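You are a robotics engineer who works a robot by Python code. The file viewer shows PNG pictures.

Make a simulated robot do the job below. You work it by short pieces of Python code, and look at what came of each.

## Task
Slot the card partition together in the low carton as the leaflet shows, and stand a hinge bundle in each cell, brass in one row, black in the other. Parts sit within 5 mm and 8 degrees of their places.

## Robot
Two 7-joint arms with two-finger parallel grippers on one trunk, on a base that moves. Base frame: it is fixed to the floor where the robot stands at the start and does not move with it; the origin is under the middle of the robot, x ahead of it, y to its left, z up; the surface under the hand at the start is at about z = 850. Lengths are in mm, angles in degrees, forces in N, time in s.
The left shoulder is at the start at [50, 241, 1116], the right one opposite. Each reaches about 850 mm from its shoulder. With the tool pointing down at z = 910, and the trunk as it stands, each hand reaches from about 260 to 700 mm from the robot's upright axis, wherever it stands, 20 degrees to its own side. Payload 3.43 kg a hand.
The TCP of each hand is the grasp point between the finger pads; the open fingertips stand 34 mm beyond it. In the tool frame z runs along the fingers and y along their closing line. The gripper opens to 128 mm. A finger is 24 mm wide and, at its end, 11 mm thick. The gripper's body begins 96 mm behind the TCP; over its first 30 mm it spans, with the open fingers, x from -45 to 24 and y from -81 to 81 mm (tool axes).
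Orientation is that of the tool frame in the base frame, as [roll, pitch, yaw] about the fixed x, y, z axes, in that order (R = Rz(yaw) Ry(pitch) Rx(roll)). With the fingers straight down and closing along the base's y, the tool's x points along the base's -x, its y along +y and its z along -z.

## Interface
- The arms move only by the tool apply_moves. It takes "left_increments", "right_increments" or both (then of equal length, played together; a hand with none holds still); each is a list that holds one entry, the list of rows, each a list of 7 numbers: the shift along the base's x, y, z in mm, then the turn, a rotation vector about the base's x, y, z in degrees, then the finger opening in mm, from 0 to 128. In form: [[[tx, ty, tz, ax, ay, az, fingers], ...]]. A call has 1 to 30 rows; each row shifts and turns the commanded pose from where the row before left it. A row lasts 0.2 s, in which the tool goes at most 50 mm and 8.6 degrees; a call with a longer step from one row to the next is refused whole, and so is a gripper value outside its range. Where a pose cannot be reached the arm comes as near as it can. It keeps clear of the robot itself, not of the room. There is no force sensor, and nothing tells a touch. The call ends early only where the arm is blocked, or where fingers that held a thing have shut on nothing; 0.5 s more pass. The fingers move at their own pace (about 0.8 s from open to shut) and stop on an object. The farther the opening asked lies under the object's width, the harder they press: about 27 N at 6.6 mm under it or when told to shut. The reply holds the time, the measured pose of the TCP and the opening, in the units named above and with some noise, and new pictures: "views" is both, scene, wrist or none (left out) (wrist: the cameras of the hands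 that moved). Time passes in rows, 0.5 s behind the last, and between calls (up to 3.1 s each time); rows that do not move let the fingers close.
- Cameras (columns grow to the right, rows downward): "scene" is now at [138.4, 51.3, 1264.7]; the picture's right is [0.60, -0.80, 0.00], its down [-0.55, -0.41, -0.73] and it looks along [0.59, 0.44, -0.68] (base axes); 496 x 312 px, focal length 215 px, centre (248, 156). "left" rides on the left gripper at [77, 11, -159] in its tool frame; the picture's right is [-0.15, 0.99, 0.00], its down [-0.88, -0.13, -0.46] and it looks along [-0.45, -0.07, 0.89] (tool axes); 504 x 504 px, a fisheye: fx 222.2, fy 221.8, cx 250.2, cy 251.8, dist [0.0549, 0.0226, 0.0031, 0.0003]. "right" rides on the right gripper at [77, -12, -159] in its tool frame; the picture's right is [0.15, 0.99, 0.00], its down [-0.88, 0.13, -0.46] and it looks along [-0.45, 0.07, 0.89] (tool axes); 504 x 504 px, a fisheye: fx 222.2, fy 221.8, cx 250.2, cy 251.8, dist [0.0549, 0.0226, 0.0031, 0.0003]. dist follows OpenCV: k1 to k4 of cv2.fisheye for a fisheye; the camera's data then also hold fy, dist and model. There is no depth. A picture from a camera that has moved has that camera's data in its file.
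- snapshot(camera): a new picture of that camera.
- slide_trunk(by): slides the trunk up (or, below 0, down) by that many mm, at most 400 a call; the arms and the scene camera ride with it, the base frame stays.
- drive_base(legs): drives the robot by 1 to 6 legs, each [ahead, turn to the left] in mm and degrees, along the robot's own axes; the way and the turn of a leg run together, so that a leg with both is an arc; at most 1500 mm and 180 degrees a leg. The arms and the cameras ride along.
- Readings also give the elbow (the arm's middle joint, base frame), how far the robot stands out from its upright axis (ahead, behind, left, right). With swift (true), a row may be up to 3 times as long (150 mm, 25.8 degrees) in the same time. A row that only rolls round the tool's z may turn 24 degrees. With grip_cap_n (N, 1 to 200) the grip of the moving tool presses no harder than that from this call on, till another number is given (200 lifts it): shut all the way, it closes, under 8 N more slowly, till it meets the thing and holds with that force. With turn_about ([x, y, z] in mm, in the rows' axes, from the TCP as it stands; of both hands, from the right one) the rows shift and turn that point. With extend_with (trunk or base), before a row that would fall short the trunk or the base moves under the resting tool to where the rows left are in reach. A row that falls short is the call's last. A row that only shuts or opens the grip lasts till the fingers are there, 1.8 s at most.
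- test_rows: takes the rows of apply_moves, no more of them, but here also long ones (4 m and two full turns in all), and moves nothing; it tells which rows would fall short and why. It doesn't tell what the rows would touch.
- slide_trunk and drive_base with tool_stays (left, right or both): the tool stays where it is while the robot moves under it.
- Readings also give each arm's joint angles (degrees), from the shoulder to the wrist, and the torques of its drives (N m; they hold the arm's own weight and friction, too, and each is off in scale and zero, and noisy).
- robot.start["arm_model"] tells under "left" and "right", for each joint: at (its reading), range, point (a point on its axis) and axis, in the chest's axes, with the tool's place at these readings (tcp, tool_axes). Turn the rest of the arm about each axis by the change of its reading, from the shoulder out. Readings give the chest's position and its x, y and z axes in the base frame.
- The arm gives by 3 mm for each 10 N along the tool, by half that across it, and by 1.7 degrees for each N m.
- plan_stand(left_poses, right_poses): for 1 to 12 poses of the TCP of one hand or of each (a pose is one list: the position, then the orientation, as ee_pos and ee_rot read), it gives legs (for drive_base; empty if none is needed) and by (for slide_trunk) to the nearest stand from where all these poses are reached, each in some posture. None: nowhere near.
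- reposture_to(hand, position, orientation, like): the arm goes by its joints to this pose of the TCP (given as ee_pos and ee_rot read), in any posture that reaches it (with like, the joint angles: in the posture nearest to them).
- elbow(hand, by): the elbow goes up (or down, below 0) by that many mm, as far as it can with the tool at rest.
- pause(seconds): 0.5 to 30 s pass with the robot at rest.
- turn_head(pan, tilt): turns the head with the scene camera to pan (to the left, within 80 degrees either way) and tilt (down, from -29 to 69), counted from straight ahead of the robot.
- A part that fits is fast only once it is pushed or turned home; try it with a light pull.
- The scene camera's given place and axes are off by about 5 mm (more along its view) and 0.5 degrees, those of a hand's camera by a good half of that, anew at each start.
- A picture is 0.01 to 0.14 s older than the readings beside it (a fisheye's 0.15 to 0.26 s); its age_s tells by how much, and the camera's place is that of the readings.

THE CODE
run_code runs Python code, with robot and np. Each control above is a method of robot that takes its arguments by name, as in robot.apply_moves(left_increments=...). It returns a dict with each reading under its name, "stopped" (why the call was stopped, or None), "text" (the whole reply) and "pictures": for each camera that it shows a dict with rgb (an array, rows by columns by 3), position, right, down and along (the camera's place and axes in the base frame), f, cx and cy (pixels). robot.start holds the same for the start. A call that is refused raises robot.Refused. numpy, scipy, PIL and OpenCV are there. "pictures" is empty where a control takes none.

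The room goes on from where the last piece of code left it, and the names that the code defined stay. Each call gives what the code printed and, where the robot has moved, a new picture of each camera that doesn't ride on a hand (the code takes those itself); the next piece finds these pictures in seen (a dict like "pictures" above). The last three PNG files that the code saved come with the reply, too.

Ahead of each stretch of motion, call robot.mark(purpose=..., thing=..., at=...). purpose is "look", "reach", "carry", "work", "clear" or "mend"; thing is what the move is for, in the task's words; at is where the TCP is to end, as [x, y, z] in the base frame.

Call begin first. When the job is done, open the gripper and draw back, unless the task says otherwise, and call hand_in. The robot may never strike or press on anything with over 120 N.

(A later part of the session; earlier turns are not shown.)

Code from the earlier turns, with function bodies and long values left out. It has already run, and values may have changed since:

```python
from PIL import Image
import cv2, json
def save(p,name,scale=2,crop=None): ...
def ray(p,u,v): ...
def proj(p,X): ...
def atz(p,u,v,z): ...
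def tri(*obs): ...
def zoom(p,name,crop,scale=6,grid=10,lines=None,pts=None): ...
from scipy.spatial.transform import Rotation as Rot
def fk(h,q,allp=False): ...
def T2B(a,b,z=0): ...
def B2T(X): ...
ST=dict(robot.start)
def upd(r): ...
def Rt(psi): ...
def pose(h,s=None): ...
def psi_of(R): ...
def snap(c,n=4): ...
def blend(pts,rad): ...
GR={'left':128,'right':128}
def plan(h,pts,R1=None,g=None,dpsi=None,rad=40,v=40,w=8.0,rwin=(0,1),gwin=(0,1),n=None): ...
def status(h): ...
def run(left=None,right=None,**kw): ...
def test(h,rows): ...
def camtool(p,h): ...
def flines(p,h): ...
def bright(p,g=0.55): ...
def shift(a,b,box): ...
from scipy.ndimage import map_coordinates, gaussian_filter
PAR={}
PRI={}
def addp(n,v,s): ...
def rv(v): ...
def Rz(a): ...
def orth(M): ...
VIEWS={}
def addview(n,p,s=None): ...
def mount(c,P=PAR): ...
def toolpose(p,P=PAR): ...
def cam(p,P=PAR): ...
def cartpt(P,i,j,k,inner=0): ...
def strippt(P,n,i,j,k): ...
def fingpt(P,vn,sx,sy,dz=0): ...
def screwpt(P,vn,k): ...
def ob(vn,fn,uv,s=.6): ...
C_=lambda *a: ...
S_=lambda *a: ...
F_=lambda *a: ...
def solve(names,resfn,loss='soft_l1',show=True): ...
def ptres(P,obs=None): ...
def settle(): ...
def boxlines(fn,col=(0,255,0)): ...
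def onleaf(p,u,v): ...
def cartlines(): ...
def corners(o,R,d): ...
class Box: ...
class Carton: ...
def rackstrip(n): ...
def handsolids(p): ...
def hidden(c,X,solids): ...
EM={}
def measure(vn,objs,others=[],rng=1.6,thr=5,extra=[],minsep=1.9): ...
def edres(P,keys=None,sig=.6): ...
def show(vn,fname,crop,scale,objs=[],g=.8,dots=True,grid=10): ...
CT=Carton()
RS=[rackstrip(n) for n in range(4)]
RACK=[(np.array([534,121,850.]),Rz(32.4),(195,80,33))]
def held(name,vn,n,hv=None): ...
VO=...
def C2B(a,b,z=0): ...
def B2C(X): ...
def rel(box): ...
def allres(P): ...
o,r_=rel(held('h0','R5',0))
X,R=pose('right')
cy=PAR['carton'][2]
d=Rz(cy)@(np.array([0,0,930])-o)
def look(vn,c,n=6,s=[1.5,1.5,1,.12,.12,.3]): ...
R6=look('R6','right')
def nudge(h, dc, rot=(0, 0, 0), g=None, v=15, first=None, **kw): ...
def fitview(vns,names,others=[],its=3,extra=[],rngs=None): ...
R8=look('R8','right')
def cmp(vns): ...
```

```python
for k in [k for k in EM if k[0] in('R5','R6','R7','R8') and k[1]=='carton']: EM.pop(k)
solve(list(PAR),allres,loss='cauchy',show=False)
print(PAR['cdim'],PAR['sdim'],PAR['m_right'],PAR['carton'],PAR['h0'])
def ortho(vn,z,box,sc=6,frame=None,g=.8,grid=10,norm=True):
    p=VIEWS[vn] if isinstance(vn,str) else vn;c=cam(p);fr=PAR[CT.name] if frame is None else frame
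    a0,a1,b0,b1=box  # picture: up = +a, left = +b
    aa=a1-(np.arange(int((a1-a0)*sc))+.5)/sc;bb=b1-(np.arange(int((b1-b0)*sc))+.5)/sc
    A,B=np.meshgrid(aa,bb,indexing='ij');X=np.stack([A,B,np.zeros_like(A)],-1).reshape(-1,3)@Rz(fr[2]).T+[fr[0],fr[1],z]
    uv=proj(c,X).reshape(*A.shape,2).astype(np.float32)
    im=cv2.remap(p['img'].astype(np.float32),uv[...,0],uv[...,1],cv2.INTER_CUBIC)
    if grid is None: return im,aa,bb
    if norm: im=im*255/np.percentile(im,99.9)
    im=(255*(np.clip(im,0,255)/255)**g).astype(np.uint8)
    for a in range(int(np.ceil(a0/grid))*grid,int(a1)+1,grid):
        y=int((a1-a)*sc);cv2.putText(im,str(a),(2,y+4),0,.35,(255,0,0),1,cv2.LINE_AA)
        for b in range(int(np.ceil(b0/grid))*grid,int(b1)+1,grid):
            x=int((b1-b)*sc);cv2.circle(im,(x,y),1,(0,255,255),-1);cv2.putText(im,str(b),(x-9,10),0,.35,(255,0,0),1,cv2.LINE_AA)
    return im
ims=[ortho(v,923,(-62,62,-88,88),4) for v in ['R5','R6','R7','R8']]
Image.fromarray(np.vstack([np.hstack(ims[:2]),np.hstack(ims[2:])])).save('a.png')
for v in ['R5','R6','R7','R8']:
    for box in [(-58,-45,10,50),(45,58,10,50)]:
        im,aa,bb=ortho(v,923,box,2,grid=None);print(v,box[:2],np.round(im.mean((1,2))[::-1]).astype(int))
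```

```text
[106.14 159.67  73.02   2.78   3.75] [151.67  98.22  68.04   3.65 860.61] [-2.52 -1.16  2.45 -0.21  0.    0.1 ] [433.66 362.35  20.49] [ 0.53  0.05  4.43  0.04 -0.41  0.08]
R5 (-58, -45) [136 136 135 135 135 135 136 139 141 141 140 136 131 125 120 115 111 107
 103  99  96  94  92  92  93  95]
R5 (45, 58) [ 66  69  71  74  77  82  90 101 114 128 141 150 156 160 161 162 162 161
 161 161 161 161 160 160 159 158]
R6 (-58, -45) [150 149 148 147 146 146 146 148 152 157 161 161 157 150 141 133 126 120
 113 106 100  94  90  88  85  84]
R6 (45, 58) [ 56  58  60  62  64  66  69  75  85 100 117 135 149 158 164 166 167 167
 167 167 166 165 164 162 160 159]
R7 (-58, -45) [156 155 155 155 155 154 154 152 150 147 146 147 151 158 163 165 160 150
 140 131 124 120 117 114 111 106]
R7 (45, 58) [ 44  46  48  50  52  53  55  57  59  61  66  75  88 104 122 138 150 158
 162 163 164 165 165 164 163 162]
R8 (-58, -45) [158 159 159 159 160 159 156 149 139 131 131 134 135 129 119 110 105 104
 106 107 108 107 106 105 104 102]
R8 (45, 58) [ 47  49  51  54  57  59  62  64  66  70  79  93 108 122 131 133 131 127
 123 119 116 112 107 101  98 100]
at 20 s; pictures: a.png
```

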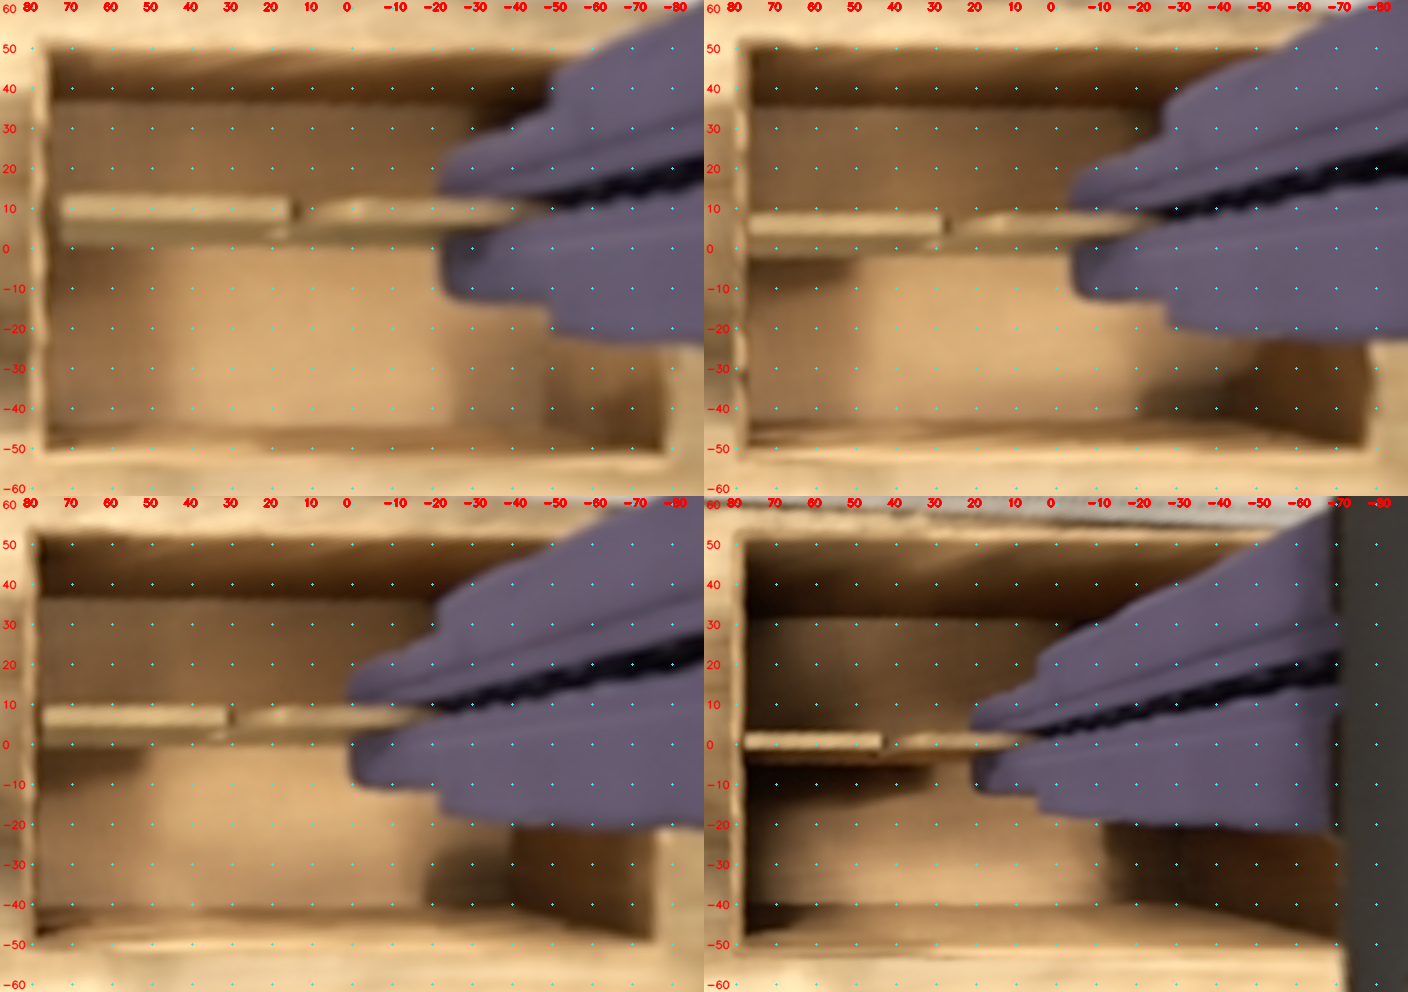

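```python
def measure(vn,objs,others=[],rng=1.6,thr=5,extra=[],minsep=1.9):
    p=VIEWS[vn];c=cam(p);sol=handsolids(p)+sum([o.solids(PAR) for o in objs+others],[])+list(extra)
    img=p['img'];H,W=img.shape[:2];S=[]
    for oi,o in enumerate(objs+others):
        Q=o.pts(PAR)
        for ei,(a,b) in enumerate(o.edges):
            l=np.linalg.norm(np.diff(proj(c,Q[[a,b]]),axis=0));n=int(l)
            if n<3: continue
            t=(np.arange(n)+.5)/n;X=Q[a]+t[:,None]*(Q[b]-Q[a]);uv=proj(c,X);tg=proj(c,X+1e-3*(Q[b]-Q[a]))-uv;tg/=np.linalg.norm(tg,axis=1)[:,None]
            pol=np.zeros(n)
            if a%8>=4 and b%8>=4 and getattr(o,'pol',True):
                k=a//8*8;inw=Q[k+4:k+8].mean(0)-(Q[a]+Q[b])/2;inw=inw/np.linalg.norm(inw)*(-1 if (isinstance(o,Carton) and k) else 1)
                pol=np.sign(((proj(c,X+inw*.1)-uv)*np.stack([-tg[:,1],tg[:,0]],1)).sum(1))
            ok=~hidden(c['position'],X,sol)&(uv[:,0]>4)&(uv[:,0]<W-5)&(uv[:,1]>4)&(uv[:,1]<H-5)
            if p['cam']!='scene': ok&=np.hypot(uv[:,0]-250,uv[:,1]-252)<268
            for i in np.where(ok)[0]: S.append((oi,a,b,t[i],*uv[i],*tg[i],oi*1000+ei,(i%3==1) and (n<6 or 1<i<n-2),pol[i]))
    for o in objs: EM.pop((vn,o.name),None)
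    if not S: return
    S=np.array(S);out={}
    ss=np.arange(-rng-.6,rng+.61,.2)
    for s in S[(S[:,9]>0)&(S[:,0]<len(objs))]:
        uv=s[4:6];tg=s[6:8];nr=np.array([-tg[1],tg[0]])
        oth=S[(S[:,8]!=s[8])&(np.abs(S[:,6:8]@tg)>.8)];dd=oth[:,4:6]-uv;m=np.abs(dd@tg)<1;near=(dd@nr)[m];opol=(oth[:,10]*np.sign(oth[:,6:8]@tg))[m]
        if len(near) and np.abs(near).min()<minsep:
            if not (s[10] and np.all(opol[np.abs(near)<minsep]==0) and np.abs(near[np.abs(near)<minsep]).max()<.7): continue
            opol=opol[np.abs(near)>=minsep];near=near[np.abs(near)>=minsep]
        if s[10]: near=near[opol!=-s[10]]
        G=uv+ss[:,None,None]*nr+np.array([-1,0,1.])[None,:,None]*tg
        smp=lambda G:np.stack([map_coordinates(img[:,:,k],[G[...,1],G[...,0]],order=1).mean(1) for k in range(3)],1)
        df=(smp(G+.6*nr)-smp(G-.6*nr))/1.2
        g=df.mean(1)*s[10] if s[10] else np.linalg.norm(df,axis=1)/1.73
        g=gaussian_filter(g,1.5,mode='nearest')
        pk=[i for i in range(2,len(ss)-2) if g[i]>g[i-1] and g[i]>=g[i+1] and g[i]>thr and (not len(near) or abs(ss[i])<np.abs(near-ss[i]).min())]
        if not pk: continue
        i=max(pk,key=lambda i:g[i]*np.exp(-ss[i]**2/(2*rng**2)));d=ss[i]+.2*.5*(g[i-1]-g[i+1])/(g[i-1]-2*g[i]+g[i+1])
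        out.setdefault(int(s[0]),[]).append((s[1],s[2],s[3],*(uv+d*nr),*nr))
    for oi,v in out.items(): EM[(vn,objs[oi].name)]=(objs[oi],np.array(v))
for v in ['R5','R6','R7','R8']: PRI['v_'+v][1][:]=[1.5,1.5,.7,.07,.07,.2]
for it in range(3):
    for vn,o in VO.items(): measure(vn,o,extra=RACK,rng=2 if it==0 else 1.5)
    solve(list(PAR),allres,loss='cauchy',show=False)
print(rel(held('h0','R8',0)),PAR['h0'],PAR['cdim'],PAR['sdim'],PAR['ztab'],PAR['m_right'],PAR['carton'])
cmp(['R0','R1','R2','R4','R5','R6','R7','R8'])
show('R8','a.png',(175,115,345,320),6,VO['R8'])
```

```text
(array([  0.8 ,   0.55, 858.53]), array([-0.13, -0.31,  0.14])) [ 0.37 -0.03  4.55 -0.11 -0.1  -0.01] [106.2  160.08  73.21   2.86   3.52] [151.93  98.49  68.42   3.66 860.8 ] [851.06] [-3.09 -1.27  2.21 -0.26  0.15  0.1 ] [433.66 362.89  20.4 ]
R0 fit-ee [-0.6   2.49  0.51] [-0.09  0.01 -0.09] fit-cam [ 0.09  0.46 -0.24 -0.12  0.05  0.03]
R1 fit-ee [-1.24  0.36  0.85] [-0.02 -0.   -0.12] fit-cam [ 0.28  0.73  0.99 -0.09 -0.01 -0.13]
R2 fit-ee [-1.09  0.91  0.05] [ 0.1   0.01 -0.07] fit-cam [ 0.13 -0.    0.29  0.01  0.11 -0.04]
R4 fit-ee [-2.93  1.65 -0.74] [-0.01  0.1  -0.06] fit-cam [-0.    0.11  1.07 -0.14  0.05 -0.1 ]
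R5 fit-ee [-0.64 -0.75 -0.13] [0.01 0.01 0.2 ] fit-cam [-0.82  0.14  0.    0.05 -0.02  0.18]
R6 fit-ee [-1.79 -0.47  0.16] [ 0.06 -0.15  0.18] fit-cam [-0.01 -0.88 -0.09  0.02 -0.04  0.18]
R7 fit-ee [-1.68 -0.33 -0.2 ] [ 0.03 -0.13  0.16] fit-cam [-0.52 -2.08 -0.15  0.01 -0.05  0.21]
R8 fit-ee [-1.55 -0.74 -0.9 ] [ 0.01 -0.1   0.04] fit-cam [ 0.6  -0.45 -0.83 -0.03 -0.01  0.03]
at 20 s; pictures: a.png
```

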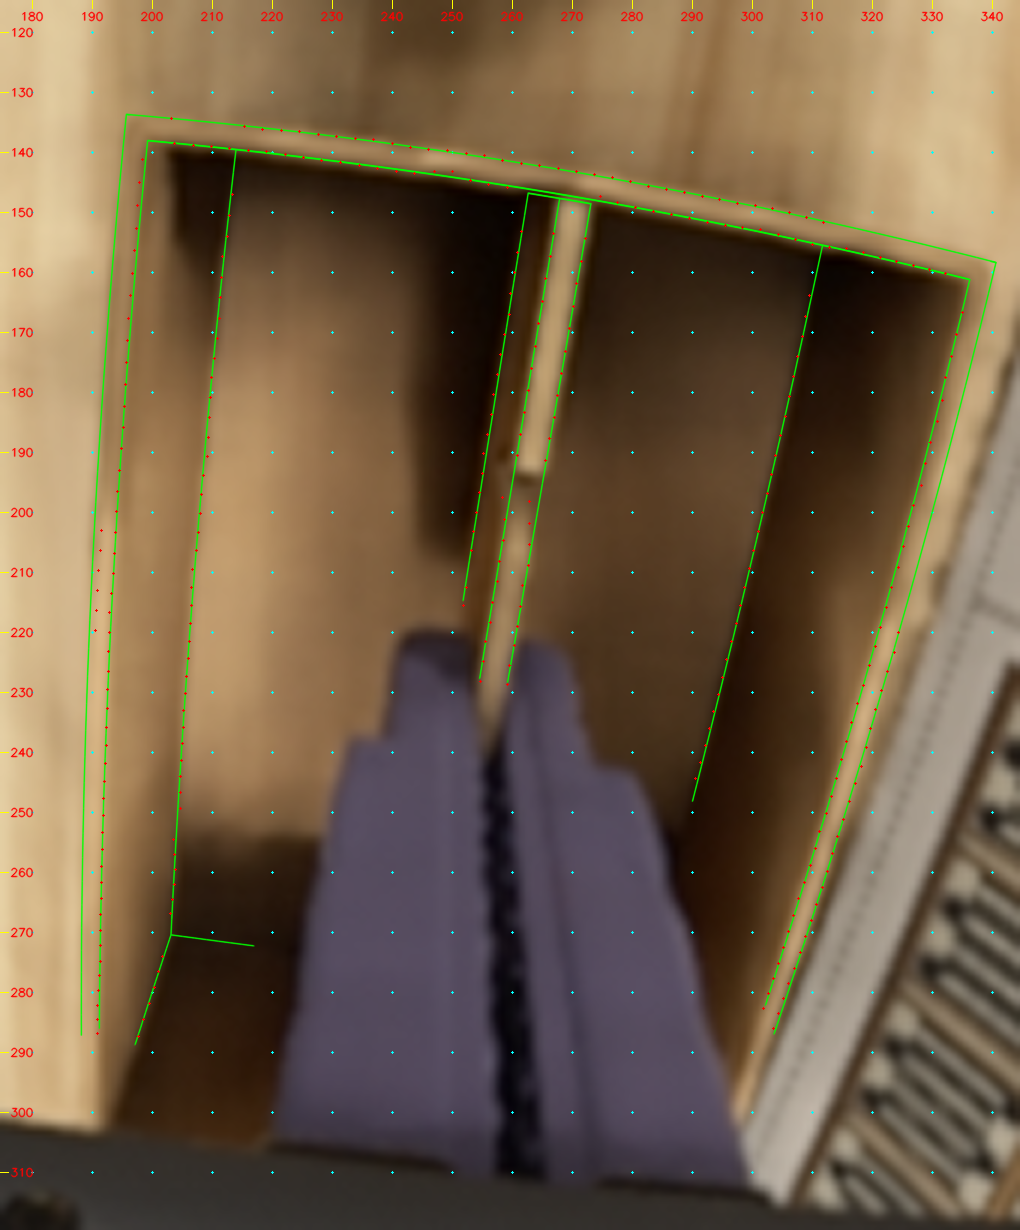

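```python
r=run(right=nudge('right',[-0.6,-0.2,-6.2],v=2.5,first=2))
settle();status('right');R9=look('R9','right',s=[1.5,1.5,.7,.07,.07,.2]);PAR['v_R9']=PAR['v_R8'].copy();VO['R9']=[CT,held('h0','R9',0)]
fitview(['R9'],[]);print(rel(held('h0','R9',0)));cmp(['R8','R9'])
print(shift(R8,R9,(250,175,275,215)),shift(R8,R9,(230,212,280,260)))
zoom(bright(R9,.6),'a.png',(215,125,315,260),8)
```

```text
right t 21.1 X [434.4 364.2 927.3] T [536.06 184.33 927.3 ] psi -69.60 zaxis [ 0.39 -0.18] w 2.1 
   q [110.8, -1.7, -106.5, 81.6, -66.4, 77.6, 8.7] tq [10.94, 1.5, 3.95, -2.51, -0.12, -0.17, 0.0] chest [163.9, 32.0, 1117.3]
right t 21.6 X [434.4 364.2 927.3] T [536.06 184.33 927.3 ] psi -69.60 zaxis [ 0.35 -0.08] w 2.1 
   q [110.9, -1.7, -106.5, 81.6, -66.4, 77.6, 8.7] tq [10.69, 1.24, 3.89, -2.81, -0.07, 0.05, -0.02] chest [164.0, 32.0, 1117.2]
fit n 332 med 0.15 [array([-0.28, -1.54, -1.37, -0.03, -0.03,  0.18])]
(array([  0.17,   0.48, 854.03]), array([-0.23, -0.36,  0.18]))
R8 fit-ee [-1.55 -0.74 -0.9 ] [ 0.01 -0.1   0.04] fit-cam [ 0.6  -0.45 -0.83 -0.03 -0.01  0.03]
R9 fit-ee [-1.11 -1.03 -0.3 ] [0.05 0.08 0.17] fit-cam [-0.28 -1.54 -1.37 -0.03 -0.03  0.18]
(array([0.12, 0.05], dtype=float32), 0.9940470943741727) (array([0.  , 0.03], dtype=float32), 0.9909196511132854)
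at 22 s; pictures: scene, a.png
```

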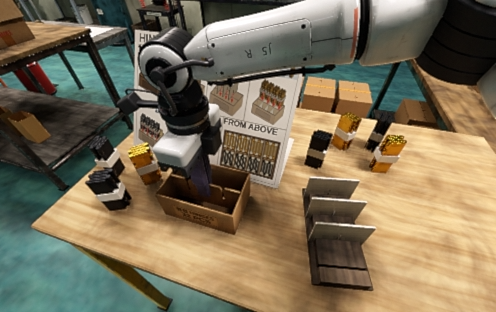

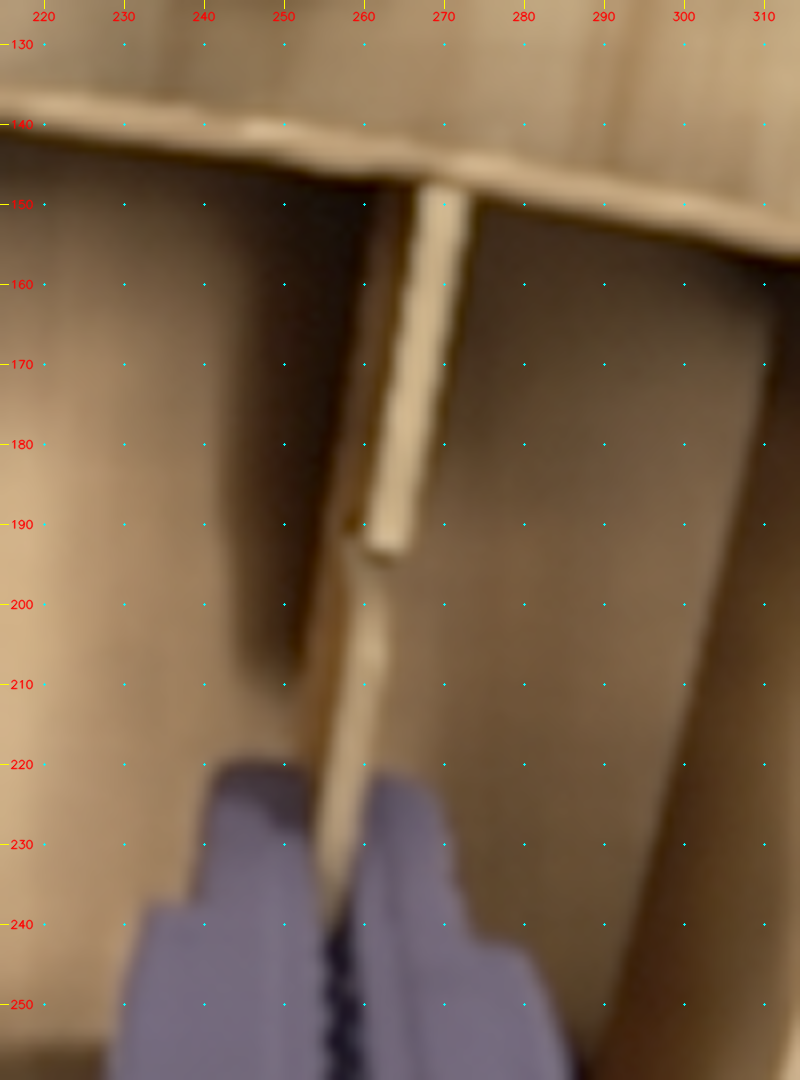

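```python
robot.mark(purpose='clear',thing='long strip of the card partition',at=[434.4,364.2,1000])
r=run(right=[[0,0,0,0,0,0,14]])
settle();R10=look('R10','right',s=[1.5,1.5,.7,.07,.07,.2]);PAR['v_R10']=PAR['v_R9'].copy()
def instrip(name,n):
    # in carton axes: a, b, dz, yaw, lean, in-plane tilt
    def fn(P):
        LL,CL,H,T,z=P['sdim'];s=P[name];o,R=CT.frame(P)
        return o+R@[s[0],s[1],P['cdim'][4]+s[2]],R@Rz(s[3]+(90 if n else 0))@rv([s[5],s[4],0]),(T,CL if n else LL,H)
    return Box(name,fn)
addp('i0',[0.2,0.5,-.3,0.2,0,0],[2,1,.5,1,1.5,.1]);I0=instrip('i0',0)
VO['R10']=[CT,I0];fitview(['R10'],['i0']);print(PAR['i0'])
show('R10','a.png',(175,115,345,320),6,VO['R10']);zoom(bright(R10,.6),'b.png',(215,125,315,320),6)
```

```text
right t 22.4 X [435.6 363.6 925.6] T [536.97 183.34 925.6 ] psi -69.50 zaxis [-0.37 -0.14] w 14.3 
   q [110.5, -1.2, -106.5, 81.8, -66.3, 77.2, 8.3] tq [11.89, 1.76, 5.0, -3.0, -0.17, 0.0, 0.03] chest [164.1, 32.1, 1117.1]
fit n 331 med 0.15 [array([ 0.18, -1.69, -0.22, -0.01, -0.  ,  0.14])]
[ 0.09  0.5  -0.35  0.06 -0.22  0.  ]
at 23 s; pictures: scene, a.png, b.png
```

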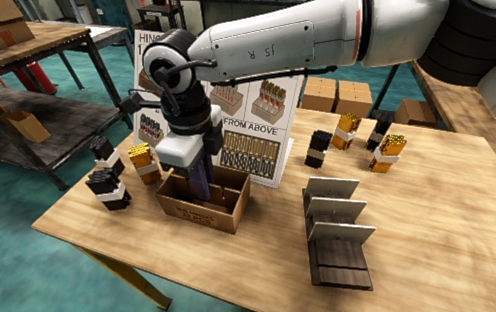

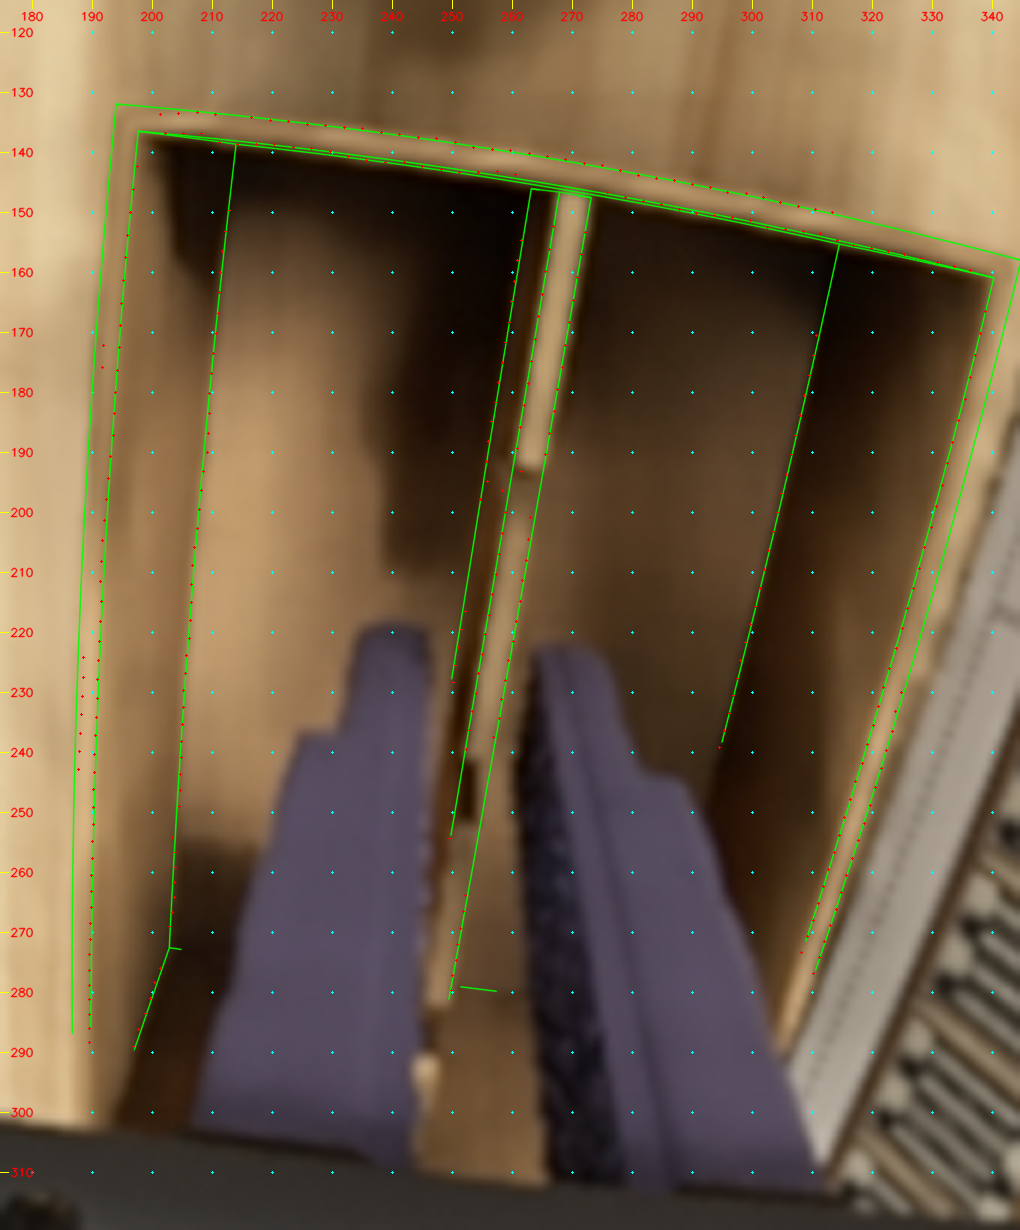

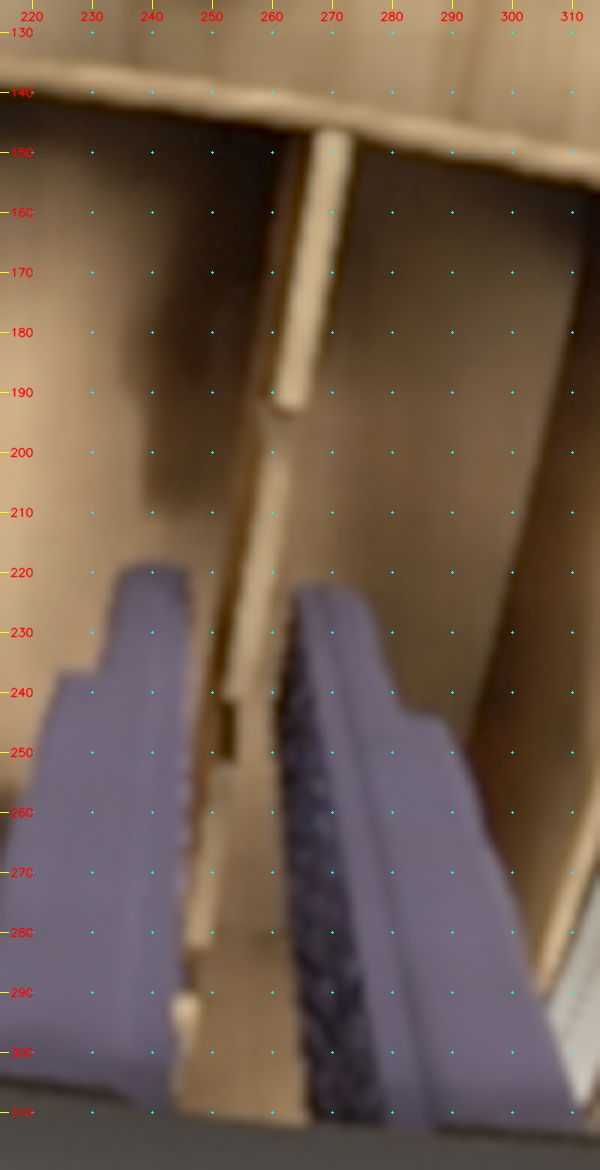

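```python
c=cam(R10)
print([B2C(atz(c,u,v,922.5))[1].round(1) for u,v in [(262.5,193),(261,202),(254,241.5),(252,252),(247,282.5),(246,290.5)]])
CMD={'right':(np.array([434.6,363.3,925.4]),rv(Rz(20.4)@[0,.3,0])@Rt(-69.55)),'left':pose('left')}
_pose=pose
def plan(h,pts,R1=None,g=None,dpsi=None,rad=40,v=40,w=8.0,rwin=(0,1),gwin=(0,1),n=None,start=None):
    X0,R0_=start[:2] if start else CMD[h]; P,s=blend([X0]+list(pts),rad); L=s[-1]
    R1=R0_ if R1 is None else R1
    if dpsi is None: dpsi=(psi_of(R1)-psi_of(R0_)+180)%360-180
    rem=Rot.from_matrix(Rz(-dpsi)@R1@R0_.T).as_rotvec()
    g0=start[2] if start else GR[h]; g=g0 if g is None else g
    for N in ([n] if n else range(1,61)):
        k=np.arange(N); wgt=np.minimum(1,np.minimum(k+1,N-k)/3); u=np.r_[0,np.cumsum(wgt)]/wgt.sum()
        X=np.stack([np.interp(u*L,s,P[:,i]) for i in range(3)],1)
        ur=np.clip((u-rwin[0])/(rwin[1]-rwin[0]),0,1); ug=np.clip((u-gwin[0])/(gwin[1]-gwin[0]),0,1)
        Rs=[Rz(dpsi*t)@Rot.from_rotvec(rem*t).as_matrix()@R0_ for t in ur]
        rows=[list(X[i+1]-X[i])+list(Rot.from_matrix(Rs[i+1]@Rs[i].T).as_rotvec(degrees=True))+[g0+(g-g0)*ug[i+1]] for i in range(N)]
        A=np.array(rows)
        if np.linalg.norm(A[:,:3],axis=1).max()<=v and np.linalg.norm(A[:,3:6],axis=1).max()<=w: break
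    return A.round(3).tolist()
def nudge(h,dc,rot=(0,0,0),g=None,v=15,first=None,**kw):
    X,R=CMD[h];M=Rz(PAR[CT.name][2]);d=M@np.array(dc,float);R1=rv(M@np.array(rot,float))@R
    if first and abs(d[2])>first:
        return plan(h,[X+[d[0],d[1],np.sign(d[2])*first],X+d],R1,g=g,v=v,rad=first/2,rwin=(0,first/abs(d[2])),**kw)
    return plan(h,[X+d],R1,g=g,v=v,**kw)
def after(h,rows,start=None):
    X,R=start[:2] if start else CMD[h]
    for q in rows: X=X+np.array(q[:3]);R=rv(q[3:6])@R
    return X,R,rows[-1][6]
def run(left=None,right=None,**kw):
    a={}
    if left is not None: a['left_increments']=[left]
    if right is not None: a['right_increments']=[right]
    r=upd(robot.apply_moves(**a,**kw))
    if r['stopped']: print('STOPPED',r['stopped'])
    for h,rows in [('left',left),('right',right)]:
        if rows is not None:
            GR[h]=rows[-1][6];CMD[h]=pose(h) if r['stopped'] else after(h,rows)[:2];status(h);print('   ee-cmd',pose(h)[0]-CMD[h][0])
    return r
o,R_,d=RS[1].fn(PAR);ps=PAR['s1'][2]-90
tg=o+[0,0,d[2]+8]+Rz(ps)@[24,0,0]+[1.3,0.3,0];print(tg,ps)
X=CMD['right'][0]
rows=plan('right',[[X[0],X[1],1010],[tg[0],tg[1],1010],tg],Rt(ps),g=22,rad=40,v=38,rwin=(.2,.8),gwin=(0,.1))
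test('right',rows);print(np.array(rows)[:5])
```

```text
[np.float64(43.3), np.float64(36.5), np.float64(4.2), np.float64(-5.3), np.float64(-35.6), np.float64(-44.4)]
[528.19  88.21 937.22] -57.46526794572768
13 rows: every row is in reach
[[  0.     0.    12.66   0.     0.     0.    16.42]
 [  0.     0.    25.32   0.     0.     0.    21.27]
 [  2.99  -8.79  35.8    0.     0.     0.    22.  ]
 [ 11.32 -33.28  10.83   0.01  -0.03   1.47  22.  ]
 [ 12.23 -35.95   0.     0.02  -0.04   1.83  22.  ]]
at 23 s; pictures: scene
```

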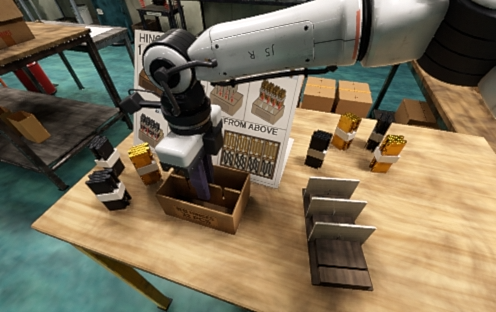

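```python
rows=plan('right',[[X[0],X[1],1012],[tg[0],tg[1],1012],tg],Rt(ps),g=26,rad=35,v=34,rwin=(.2,.8),gwin=(0,.08))
robot.mark(purpose='reach',thing='first cross strip of the card partition',at=tg.round(1).tolist())
r=run(right=rows)
SV=[1.5,1.5,.8,.07,.07,.2]
settle();look('R11','right',s=SV);look('S6','scene');VO['R11']=[CT]+RS[1:]
fitview(['R11'],[],rngs=[2.5,1.6,1.5]);cmp(['R11'])
def intool(vn,box):
    o,R,d=box.fn(PAR);X,Rr=toolpose(VIEWS[vn]);return Rr.T@(o+R@[0,0,d[2]]-X),Rot.from_matrix(Rr.T@R@np.array([[0,1,0],[1,0,0],[0,0,-1.]])).as_rotvec(degrees=True)
print(intool('R11',RS[1]))
show('R11','a.png',(195,130,425,330),5,VO['R11']);show('S6','b.png',(145,140,265,245),8,[CT,I0])
```

```text
right t 26.3 X [526.4  87.3 936.6] T [ 522.72 -107.14  936.6 ] psi -57.70 zaxis [0.03 0.14] w 25.2 
   q [118.8, 55.3, -107.9, 135.6, -74.5, 83.0, -4.0] tq [7.45, -2.82, 4.13, -2.24, -0.12, 0.09, 0.01] chest [164.1, 32.1, 1117.5]
   ee-cmd [-1.79 -0.91 -0.62]
fit n 264 med 0.09 [array([-1.04, -0.27,  0.63, -0.01,  0.  , -0.06])]
R11 fit-ee [-0.89  0.99  0.93] [ 0.06 -0.21 -0.14] fit-cam [-1.04 -0.27  0.63 -0.01  0.   -0.06]
(array([22.99,  0.6 ,  8.63]), array([ 0.23, -0.04, -0.37]))
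at 27 s; pictures: scene, a.png, b.png
```

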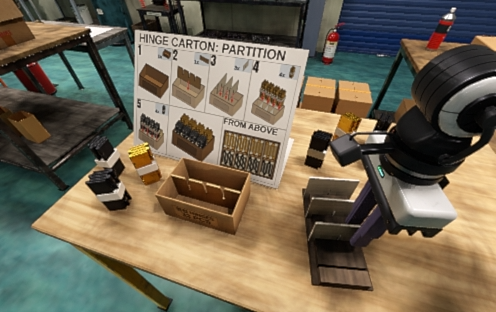

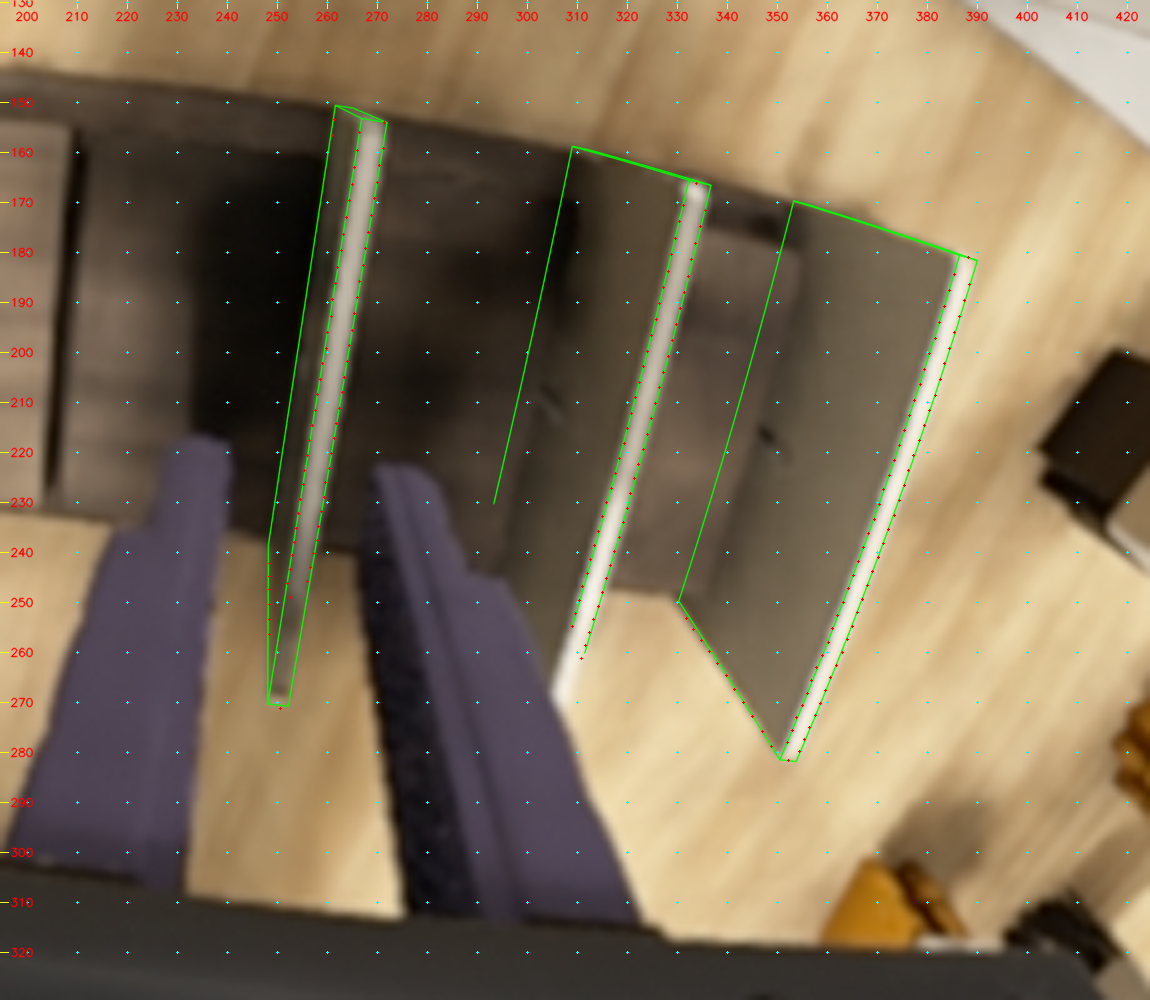

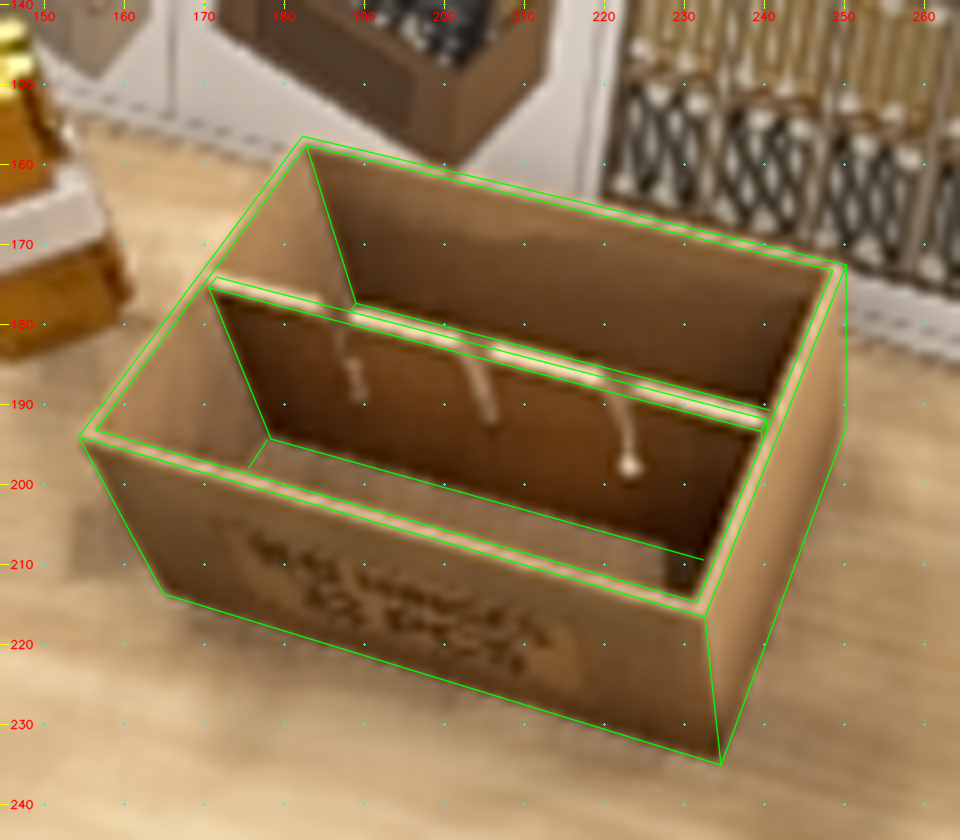

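```python
t1,r1=intool('R11',RS[1]);addp('h1',[t1[0],0,t1[2],0,r1[1],0],[.5,.3,.5,.3,.3,.3])
r=run(right=[[0,0,0,0,0,0,0]])
assert 1<ST['right_gripper_width']<6
X=CMD['right'][0];cy=PAR['carton'][2]
tg=C2B(t1[0],0,1010)+[1.2,0.6,0]
robot.mark(purpose='carry',thing='first cross strip of the card partition',at=C2B(t1[0],0,931).round(1).tolist())
rows=plan('right',[[X[0],X[1],1040],[tg[0],tg[1],1040],tg],Rt(cy),rad=[35,25],v=34,rwin=(.22,.9))
r=run(right=rows)
settle();look('R12','right',s=SV);look('S7','scene');VO['R12']=[CT,I0,held('h1','R12',1)]
fitview(['R12'],['h1'],rngs=[2.5,1.6,1.5]);cmp(['R12']);print(rel(held('h1','R12',1)),PAR['h1'])
show('R12','a.png',(160,125,380,290),6,VO['R12']);show('S7','b.png',(145,110,265,245),8,[CT,I0,held('h1','R12',1)])
```

```text
right t 27.6 X [526.7  87.4 937.1] T [ 523.04 -107.16  937.1 ] psi -57.80 zaxis [0.03 0.14] w 2.0 
   q [118.8, 55.3, -107.9, 135.5, -74.5, 83.0, -4.1] tq [6.97, -3.52, 4.12, -2.73, -0.07, 0.17, -0.04] chest [164.1, 32.1, 1117.5]
   ee-cmd [-1.49 -0.81 -0.12]
right t 31.5 X [ 456.   371.4 1010.8] T [ 558.81  183.32 1010.8 ] psi 20.20 zaxis [-0.06 -0.13] w 2.0 
   q [110.5, -0.2, -93.0, 73.5, -69.5, 93.0, -85.0] tq [11.95, 1.66, 4.93, -2.59, -0.13, 0.05, 0.01] chest [164.1, 32.1, 1117.1]
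   ee-cmd [-0.41 -0.1   0.8 ]
fit n 382 med 0.2 [array([-0.49,  0.98, -0.75,  0.01,  0.03, -0.09])]
R12 fit-ee [-2.42 -0.11 -1.18] [ 0.1  -0.04 -0.17] fit-cam [-0.49  0.98 -0.75  0.01  0.03 -0.09]
(array([ -1.43,   0.53, 932.61]), array([-0.23,  0.19, 89.67])) [22.99 -0.02  8.7   0.15 -0.06 -0.04]
at 32 s; pictures: scene, a.png, b.png
```

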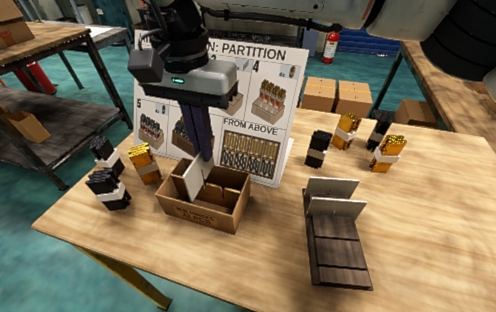

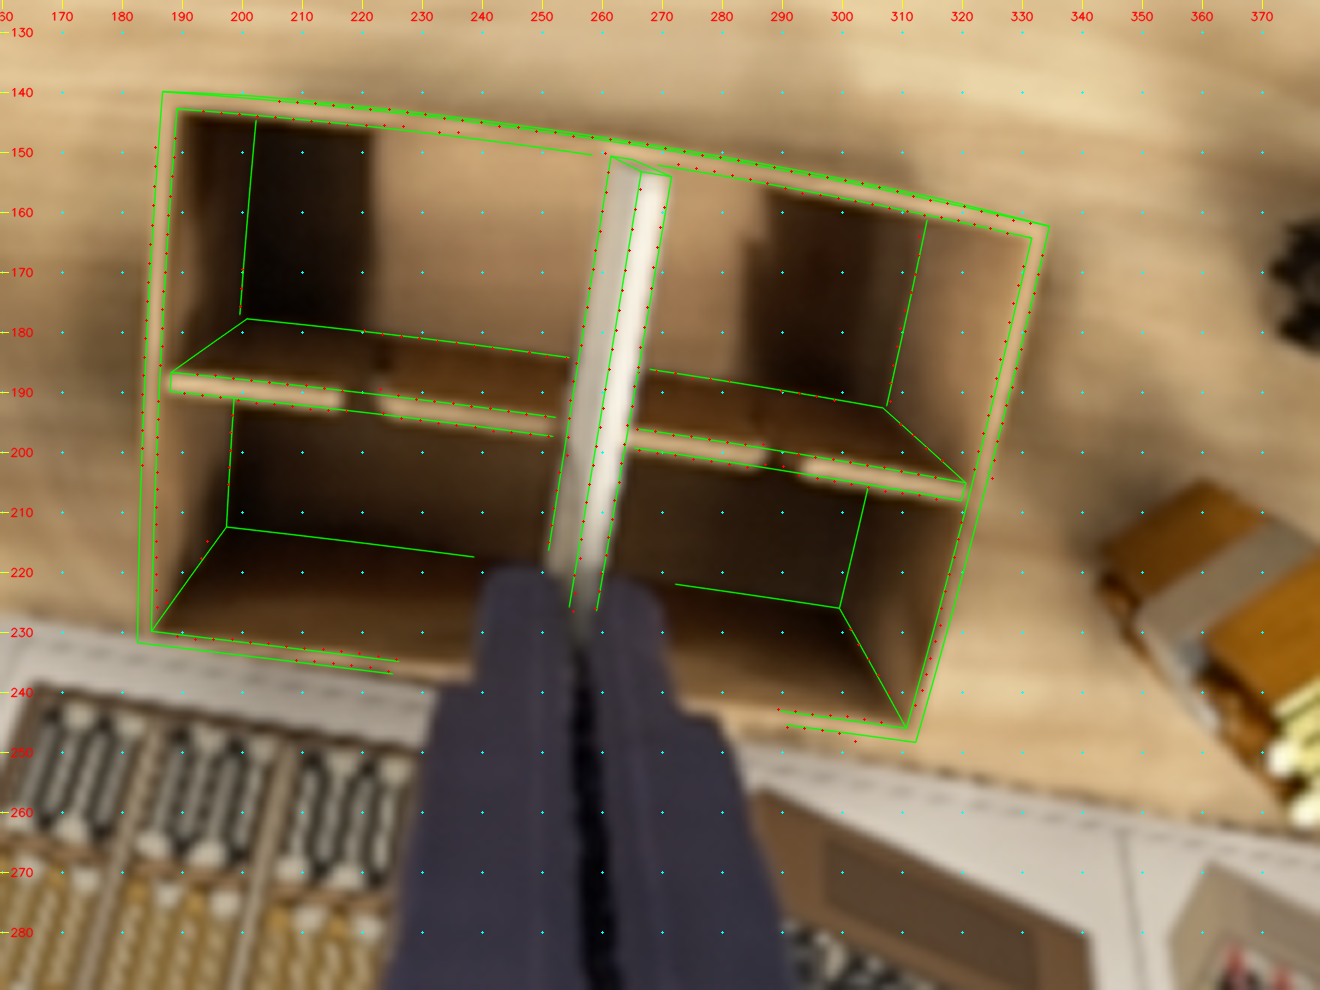

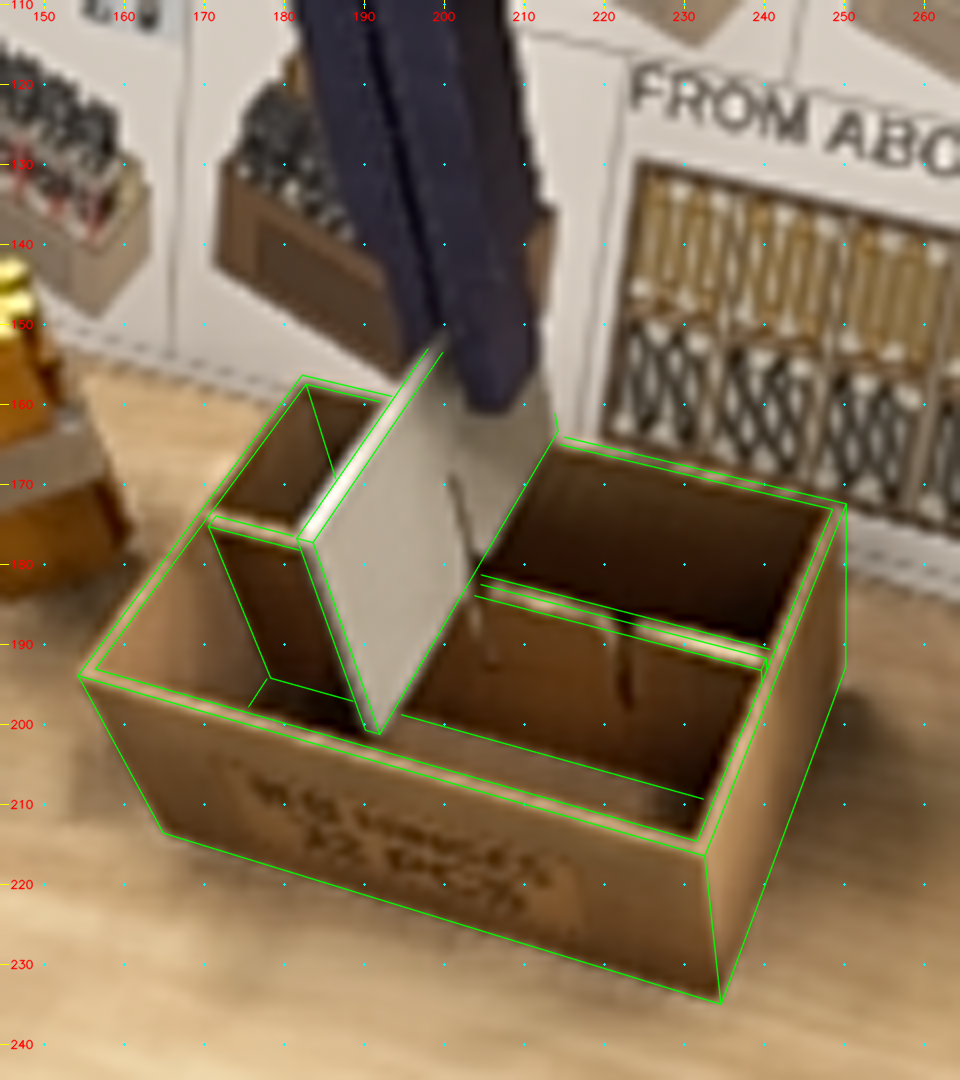

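```python
VO['S6']=[CT,I0];VO['S7']=[CT,I0,held('h1','R12',1)]+RS[2:]
for it in range(2):
    for vn in ['S6','S7','R12','R10','R11']: measure(vn,VO[vn],extra=RACK)
    solve(list(PAR),allres,loss='cauchy',show=False)
print(rel(held('h1','R12',1)),PAR['h1'],PAR['cdim'],PAR['sdim'],PAR['ztab'],PAR['m_right'],PAR['carton'],PAR['i0'])
zt=PAR['ztab'][0]+PAR['cdim'][4]+PAR['i0'][2]+PAR['sdim'][2]
c=cam(R10);print([float(B2C(atz(c,u,v,zt))[1].round(1)) for u,v in [(262.5,193),(254,241.5),(252,252),(247,282.5),(246,290.5)]])
c=cam(VIEWS['R12']);print([float(B2C(atz(c,u,v,zt))[1].round(1)) for u,v in [(217,191),(223.7,192),(287.5,201),(293,202.3)]])
Image.fromarray(np.vstack([ortho('R12',zt,(-15,15,-85,85),8),ortho('S6',zt,(-15,15,-85,85),8),ortho('R10',zt,(-15,15,-85,85),8)])).save('a.png')
```

```text
(array([ -1.36,   0.49, 932.19]), array([-0.27,  0.2 , 89.7 ])) [22.99  0.01  8.91  0.18 -0.06 -0.04] [106.15 160.08  73.38   2.82   3.5 ] [152.08  98.62  68.9    3.63 860.46] [851.22] [-3.13 -1.27  2.07 -0.28  0.17  0.1 ] [433.76 363.03  20.39] [ 0.26  0.47  0.41  0.11 -0.37  0.01]
[43.6, 4.7, -4.6, -34.7, -43.5]
[-42.2, -34.7, 37.0, 43.5]
at 32 s; pictures: a.png
```

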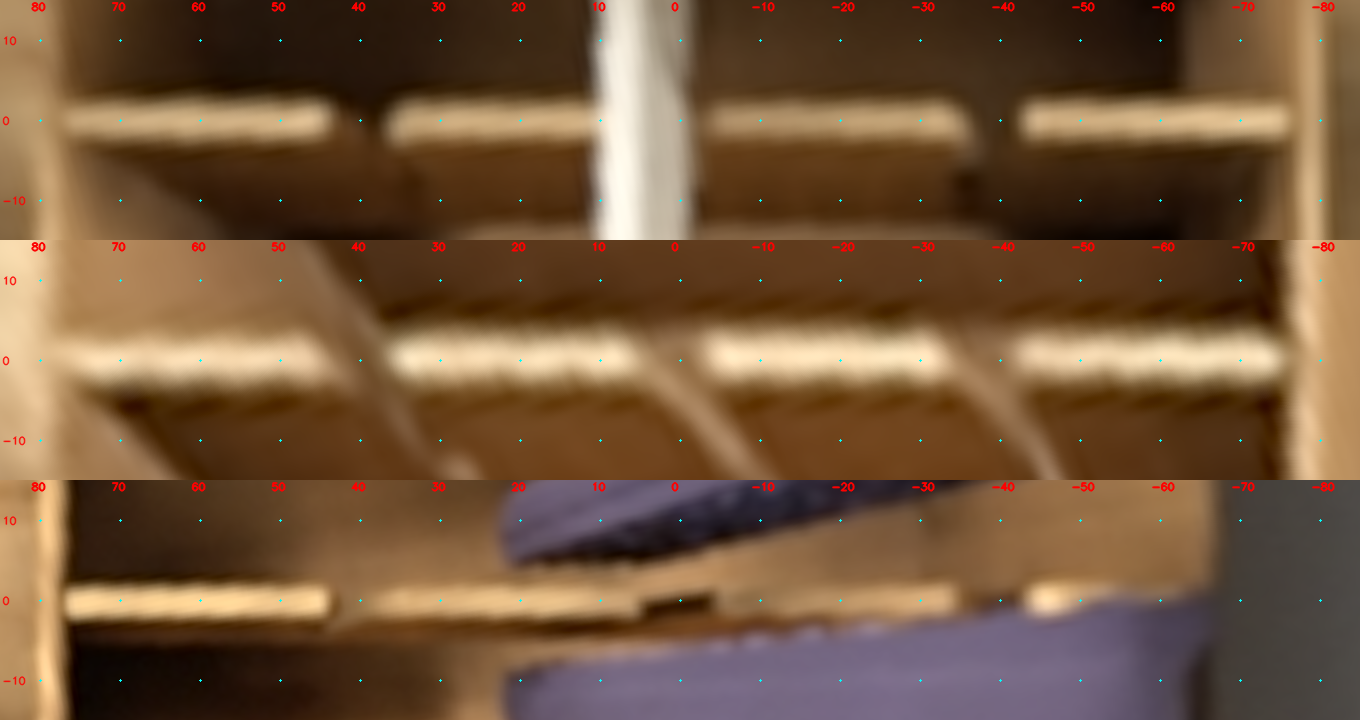

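```python
NV=[12]
def peek(h,objs_fn,names=[],others=[],rngs=[2.5,1.6,1.5],prev=None):
    settle();NV[0]+=1;vn=h[0].upper()+str(NV[0]);p=look(vn,h,s=SV)
    if prev:  # start from the previous view's offset to the hand reading
        q=VIEWS[prev];PAR['v_'+vn][:3]=.5*((toolpose(q)[0]-q[h+'_pose'][0])+p[h+'_pose'][0]-toolpose(p)[0])+.5*PAR['v_'+prev][:3]
    VO[vn]=objs_fn(vn);fitview([vn],names,others,rngs=rngs);cmp([vn]);return vn
r=run(right=nudge('right',[1.5,0,-4.5],rot=[0,0,.3],v=3))
vn=peek('right',lambda v:[CT,I0,held('h1',v,1)],prev='R12');print(rel(held('h1',vn,1)))
show(vn,'a.png',(170,125,350,260),7,VO[vn])
```

```text
right t 32.8 X [ 456.   371.  1004.1] T [ 558.67  182.94 1004.1 ] psi 20.60 zaxis [ 0.04 -0.09] w 2.0 
   q [110.0, 0.0, -93.3, 73.7, -70.0, 92.6, -85.5] tq [12.0, 1.5, 5.02, -2.61, -0.15, 0.04, -0.06] chest [164.1, 32.1, 1117.1]
   ee-cmd [-1.81 -1.03 -1.4 ]
fit n 396 med 0.18 [array([-0.86, -0.54, -0.53,  0.01,  0.01, -0.1 ])]
R13 fit-ee [-0.33  0.36  1.09] [-0.04  0.05 -0.23] fit-cam [-0.86 -0.54 -0.53  0.01  0.01 -0.1 ]
(array([  0.41,  -0.18, 927.41]), array([-0.16,  0.15, 90.12]))
at 33 s; pictures: scene, a.png
```

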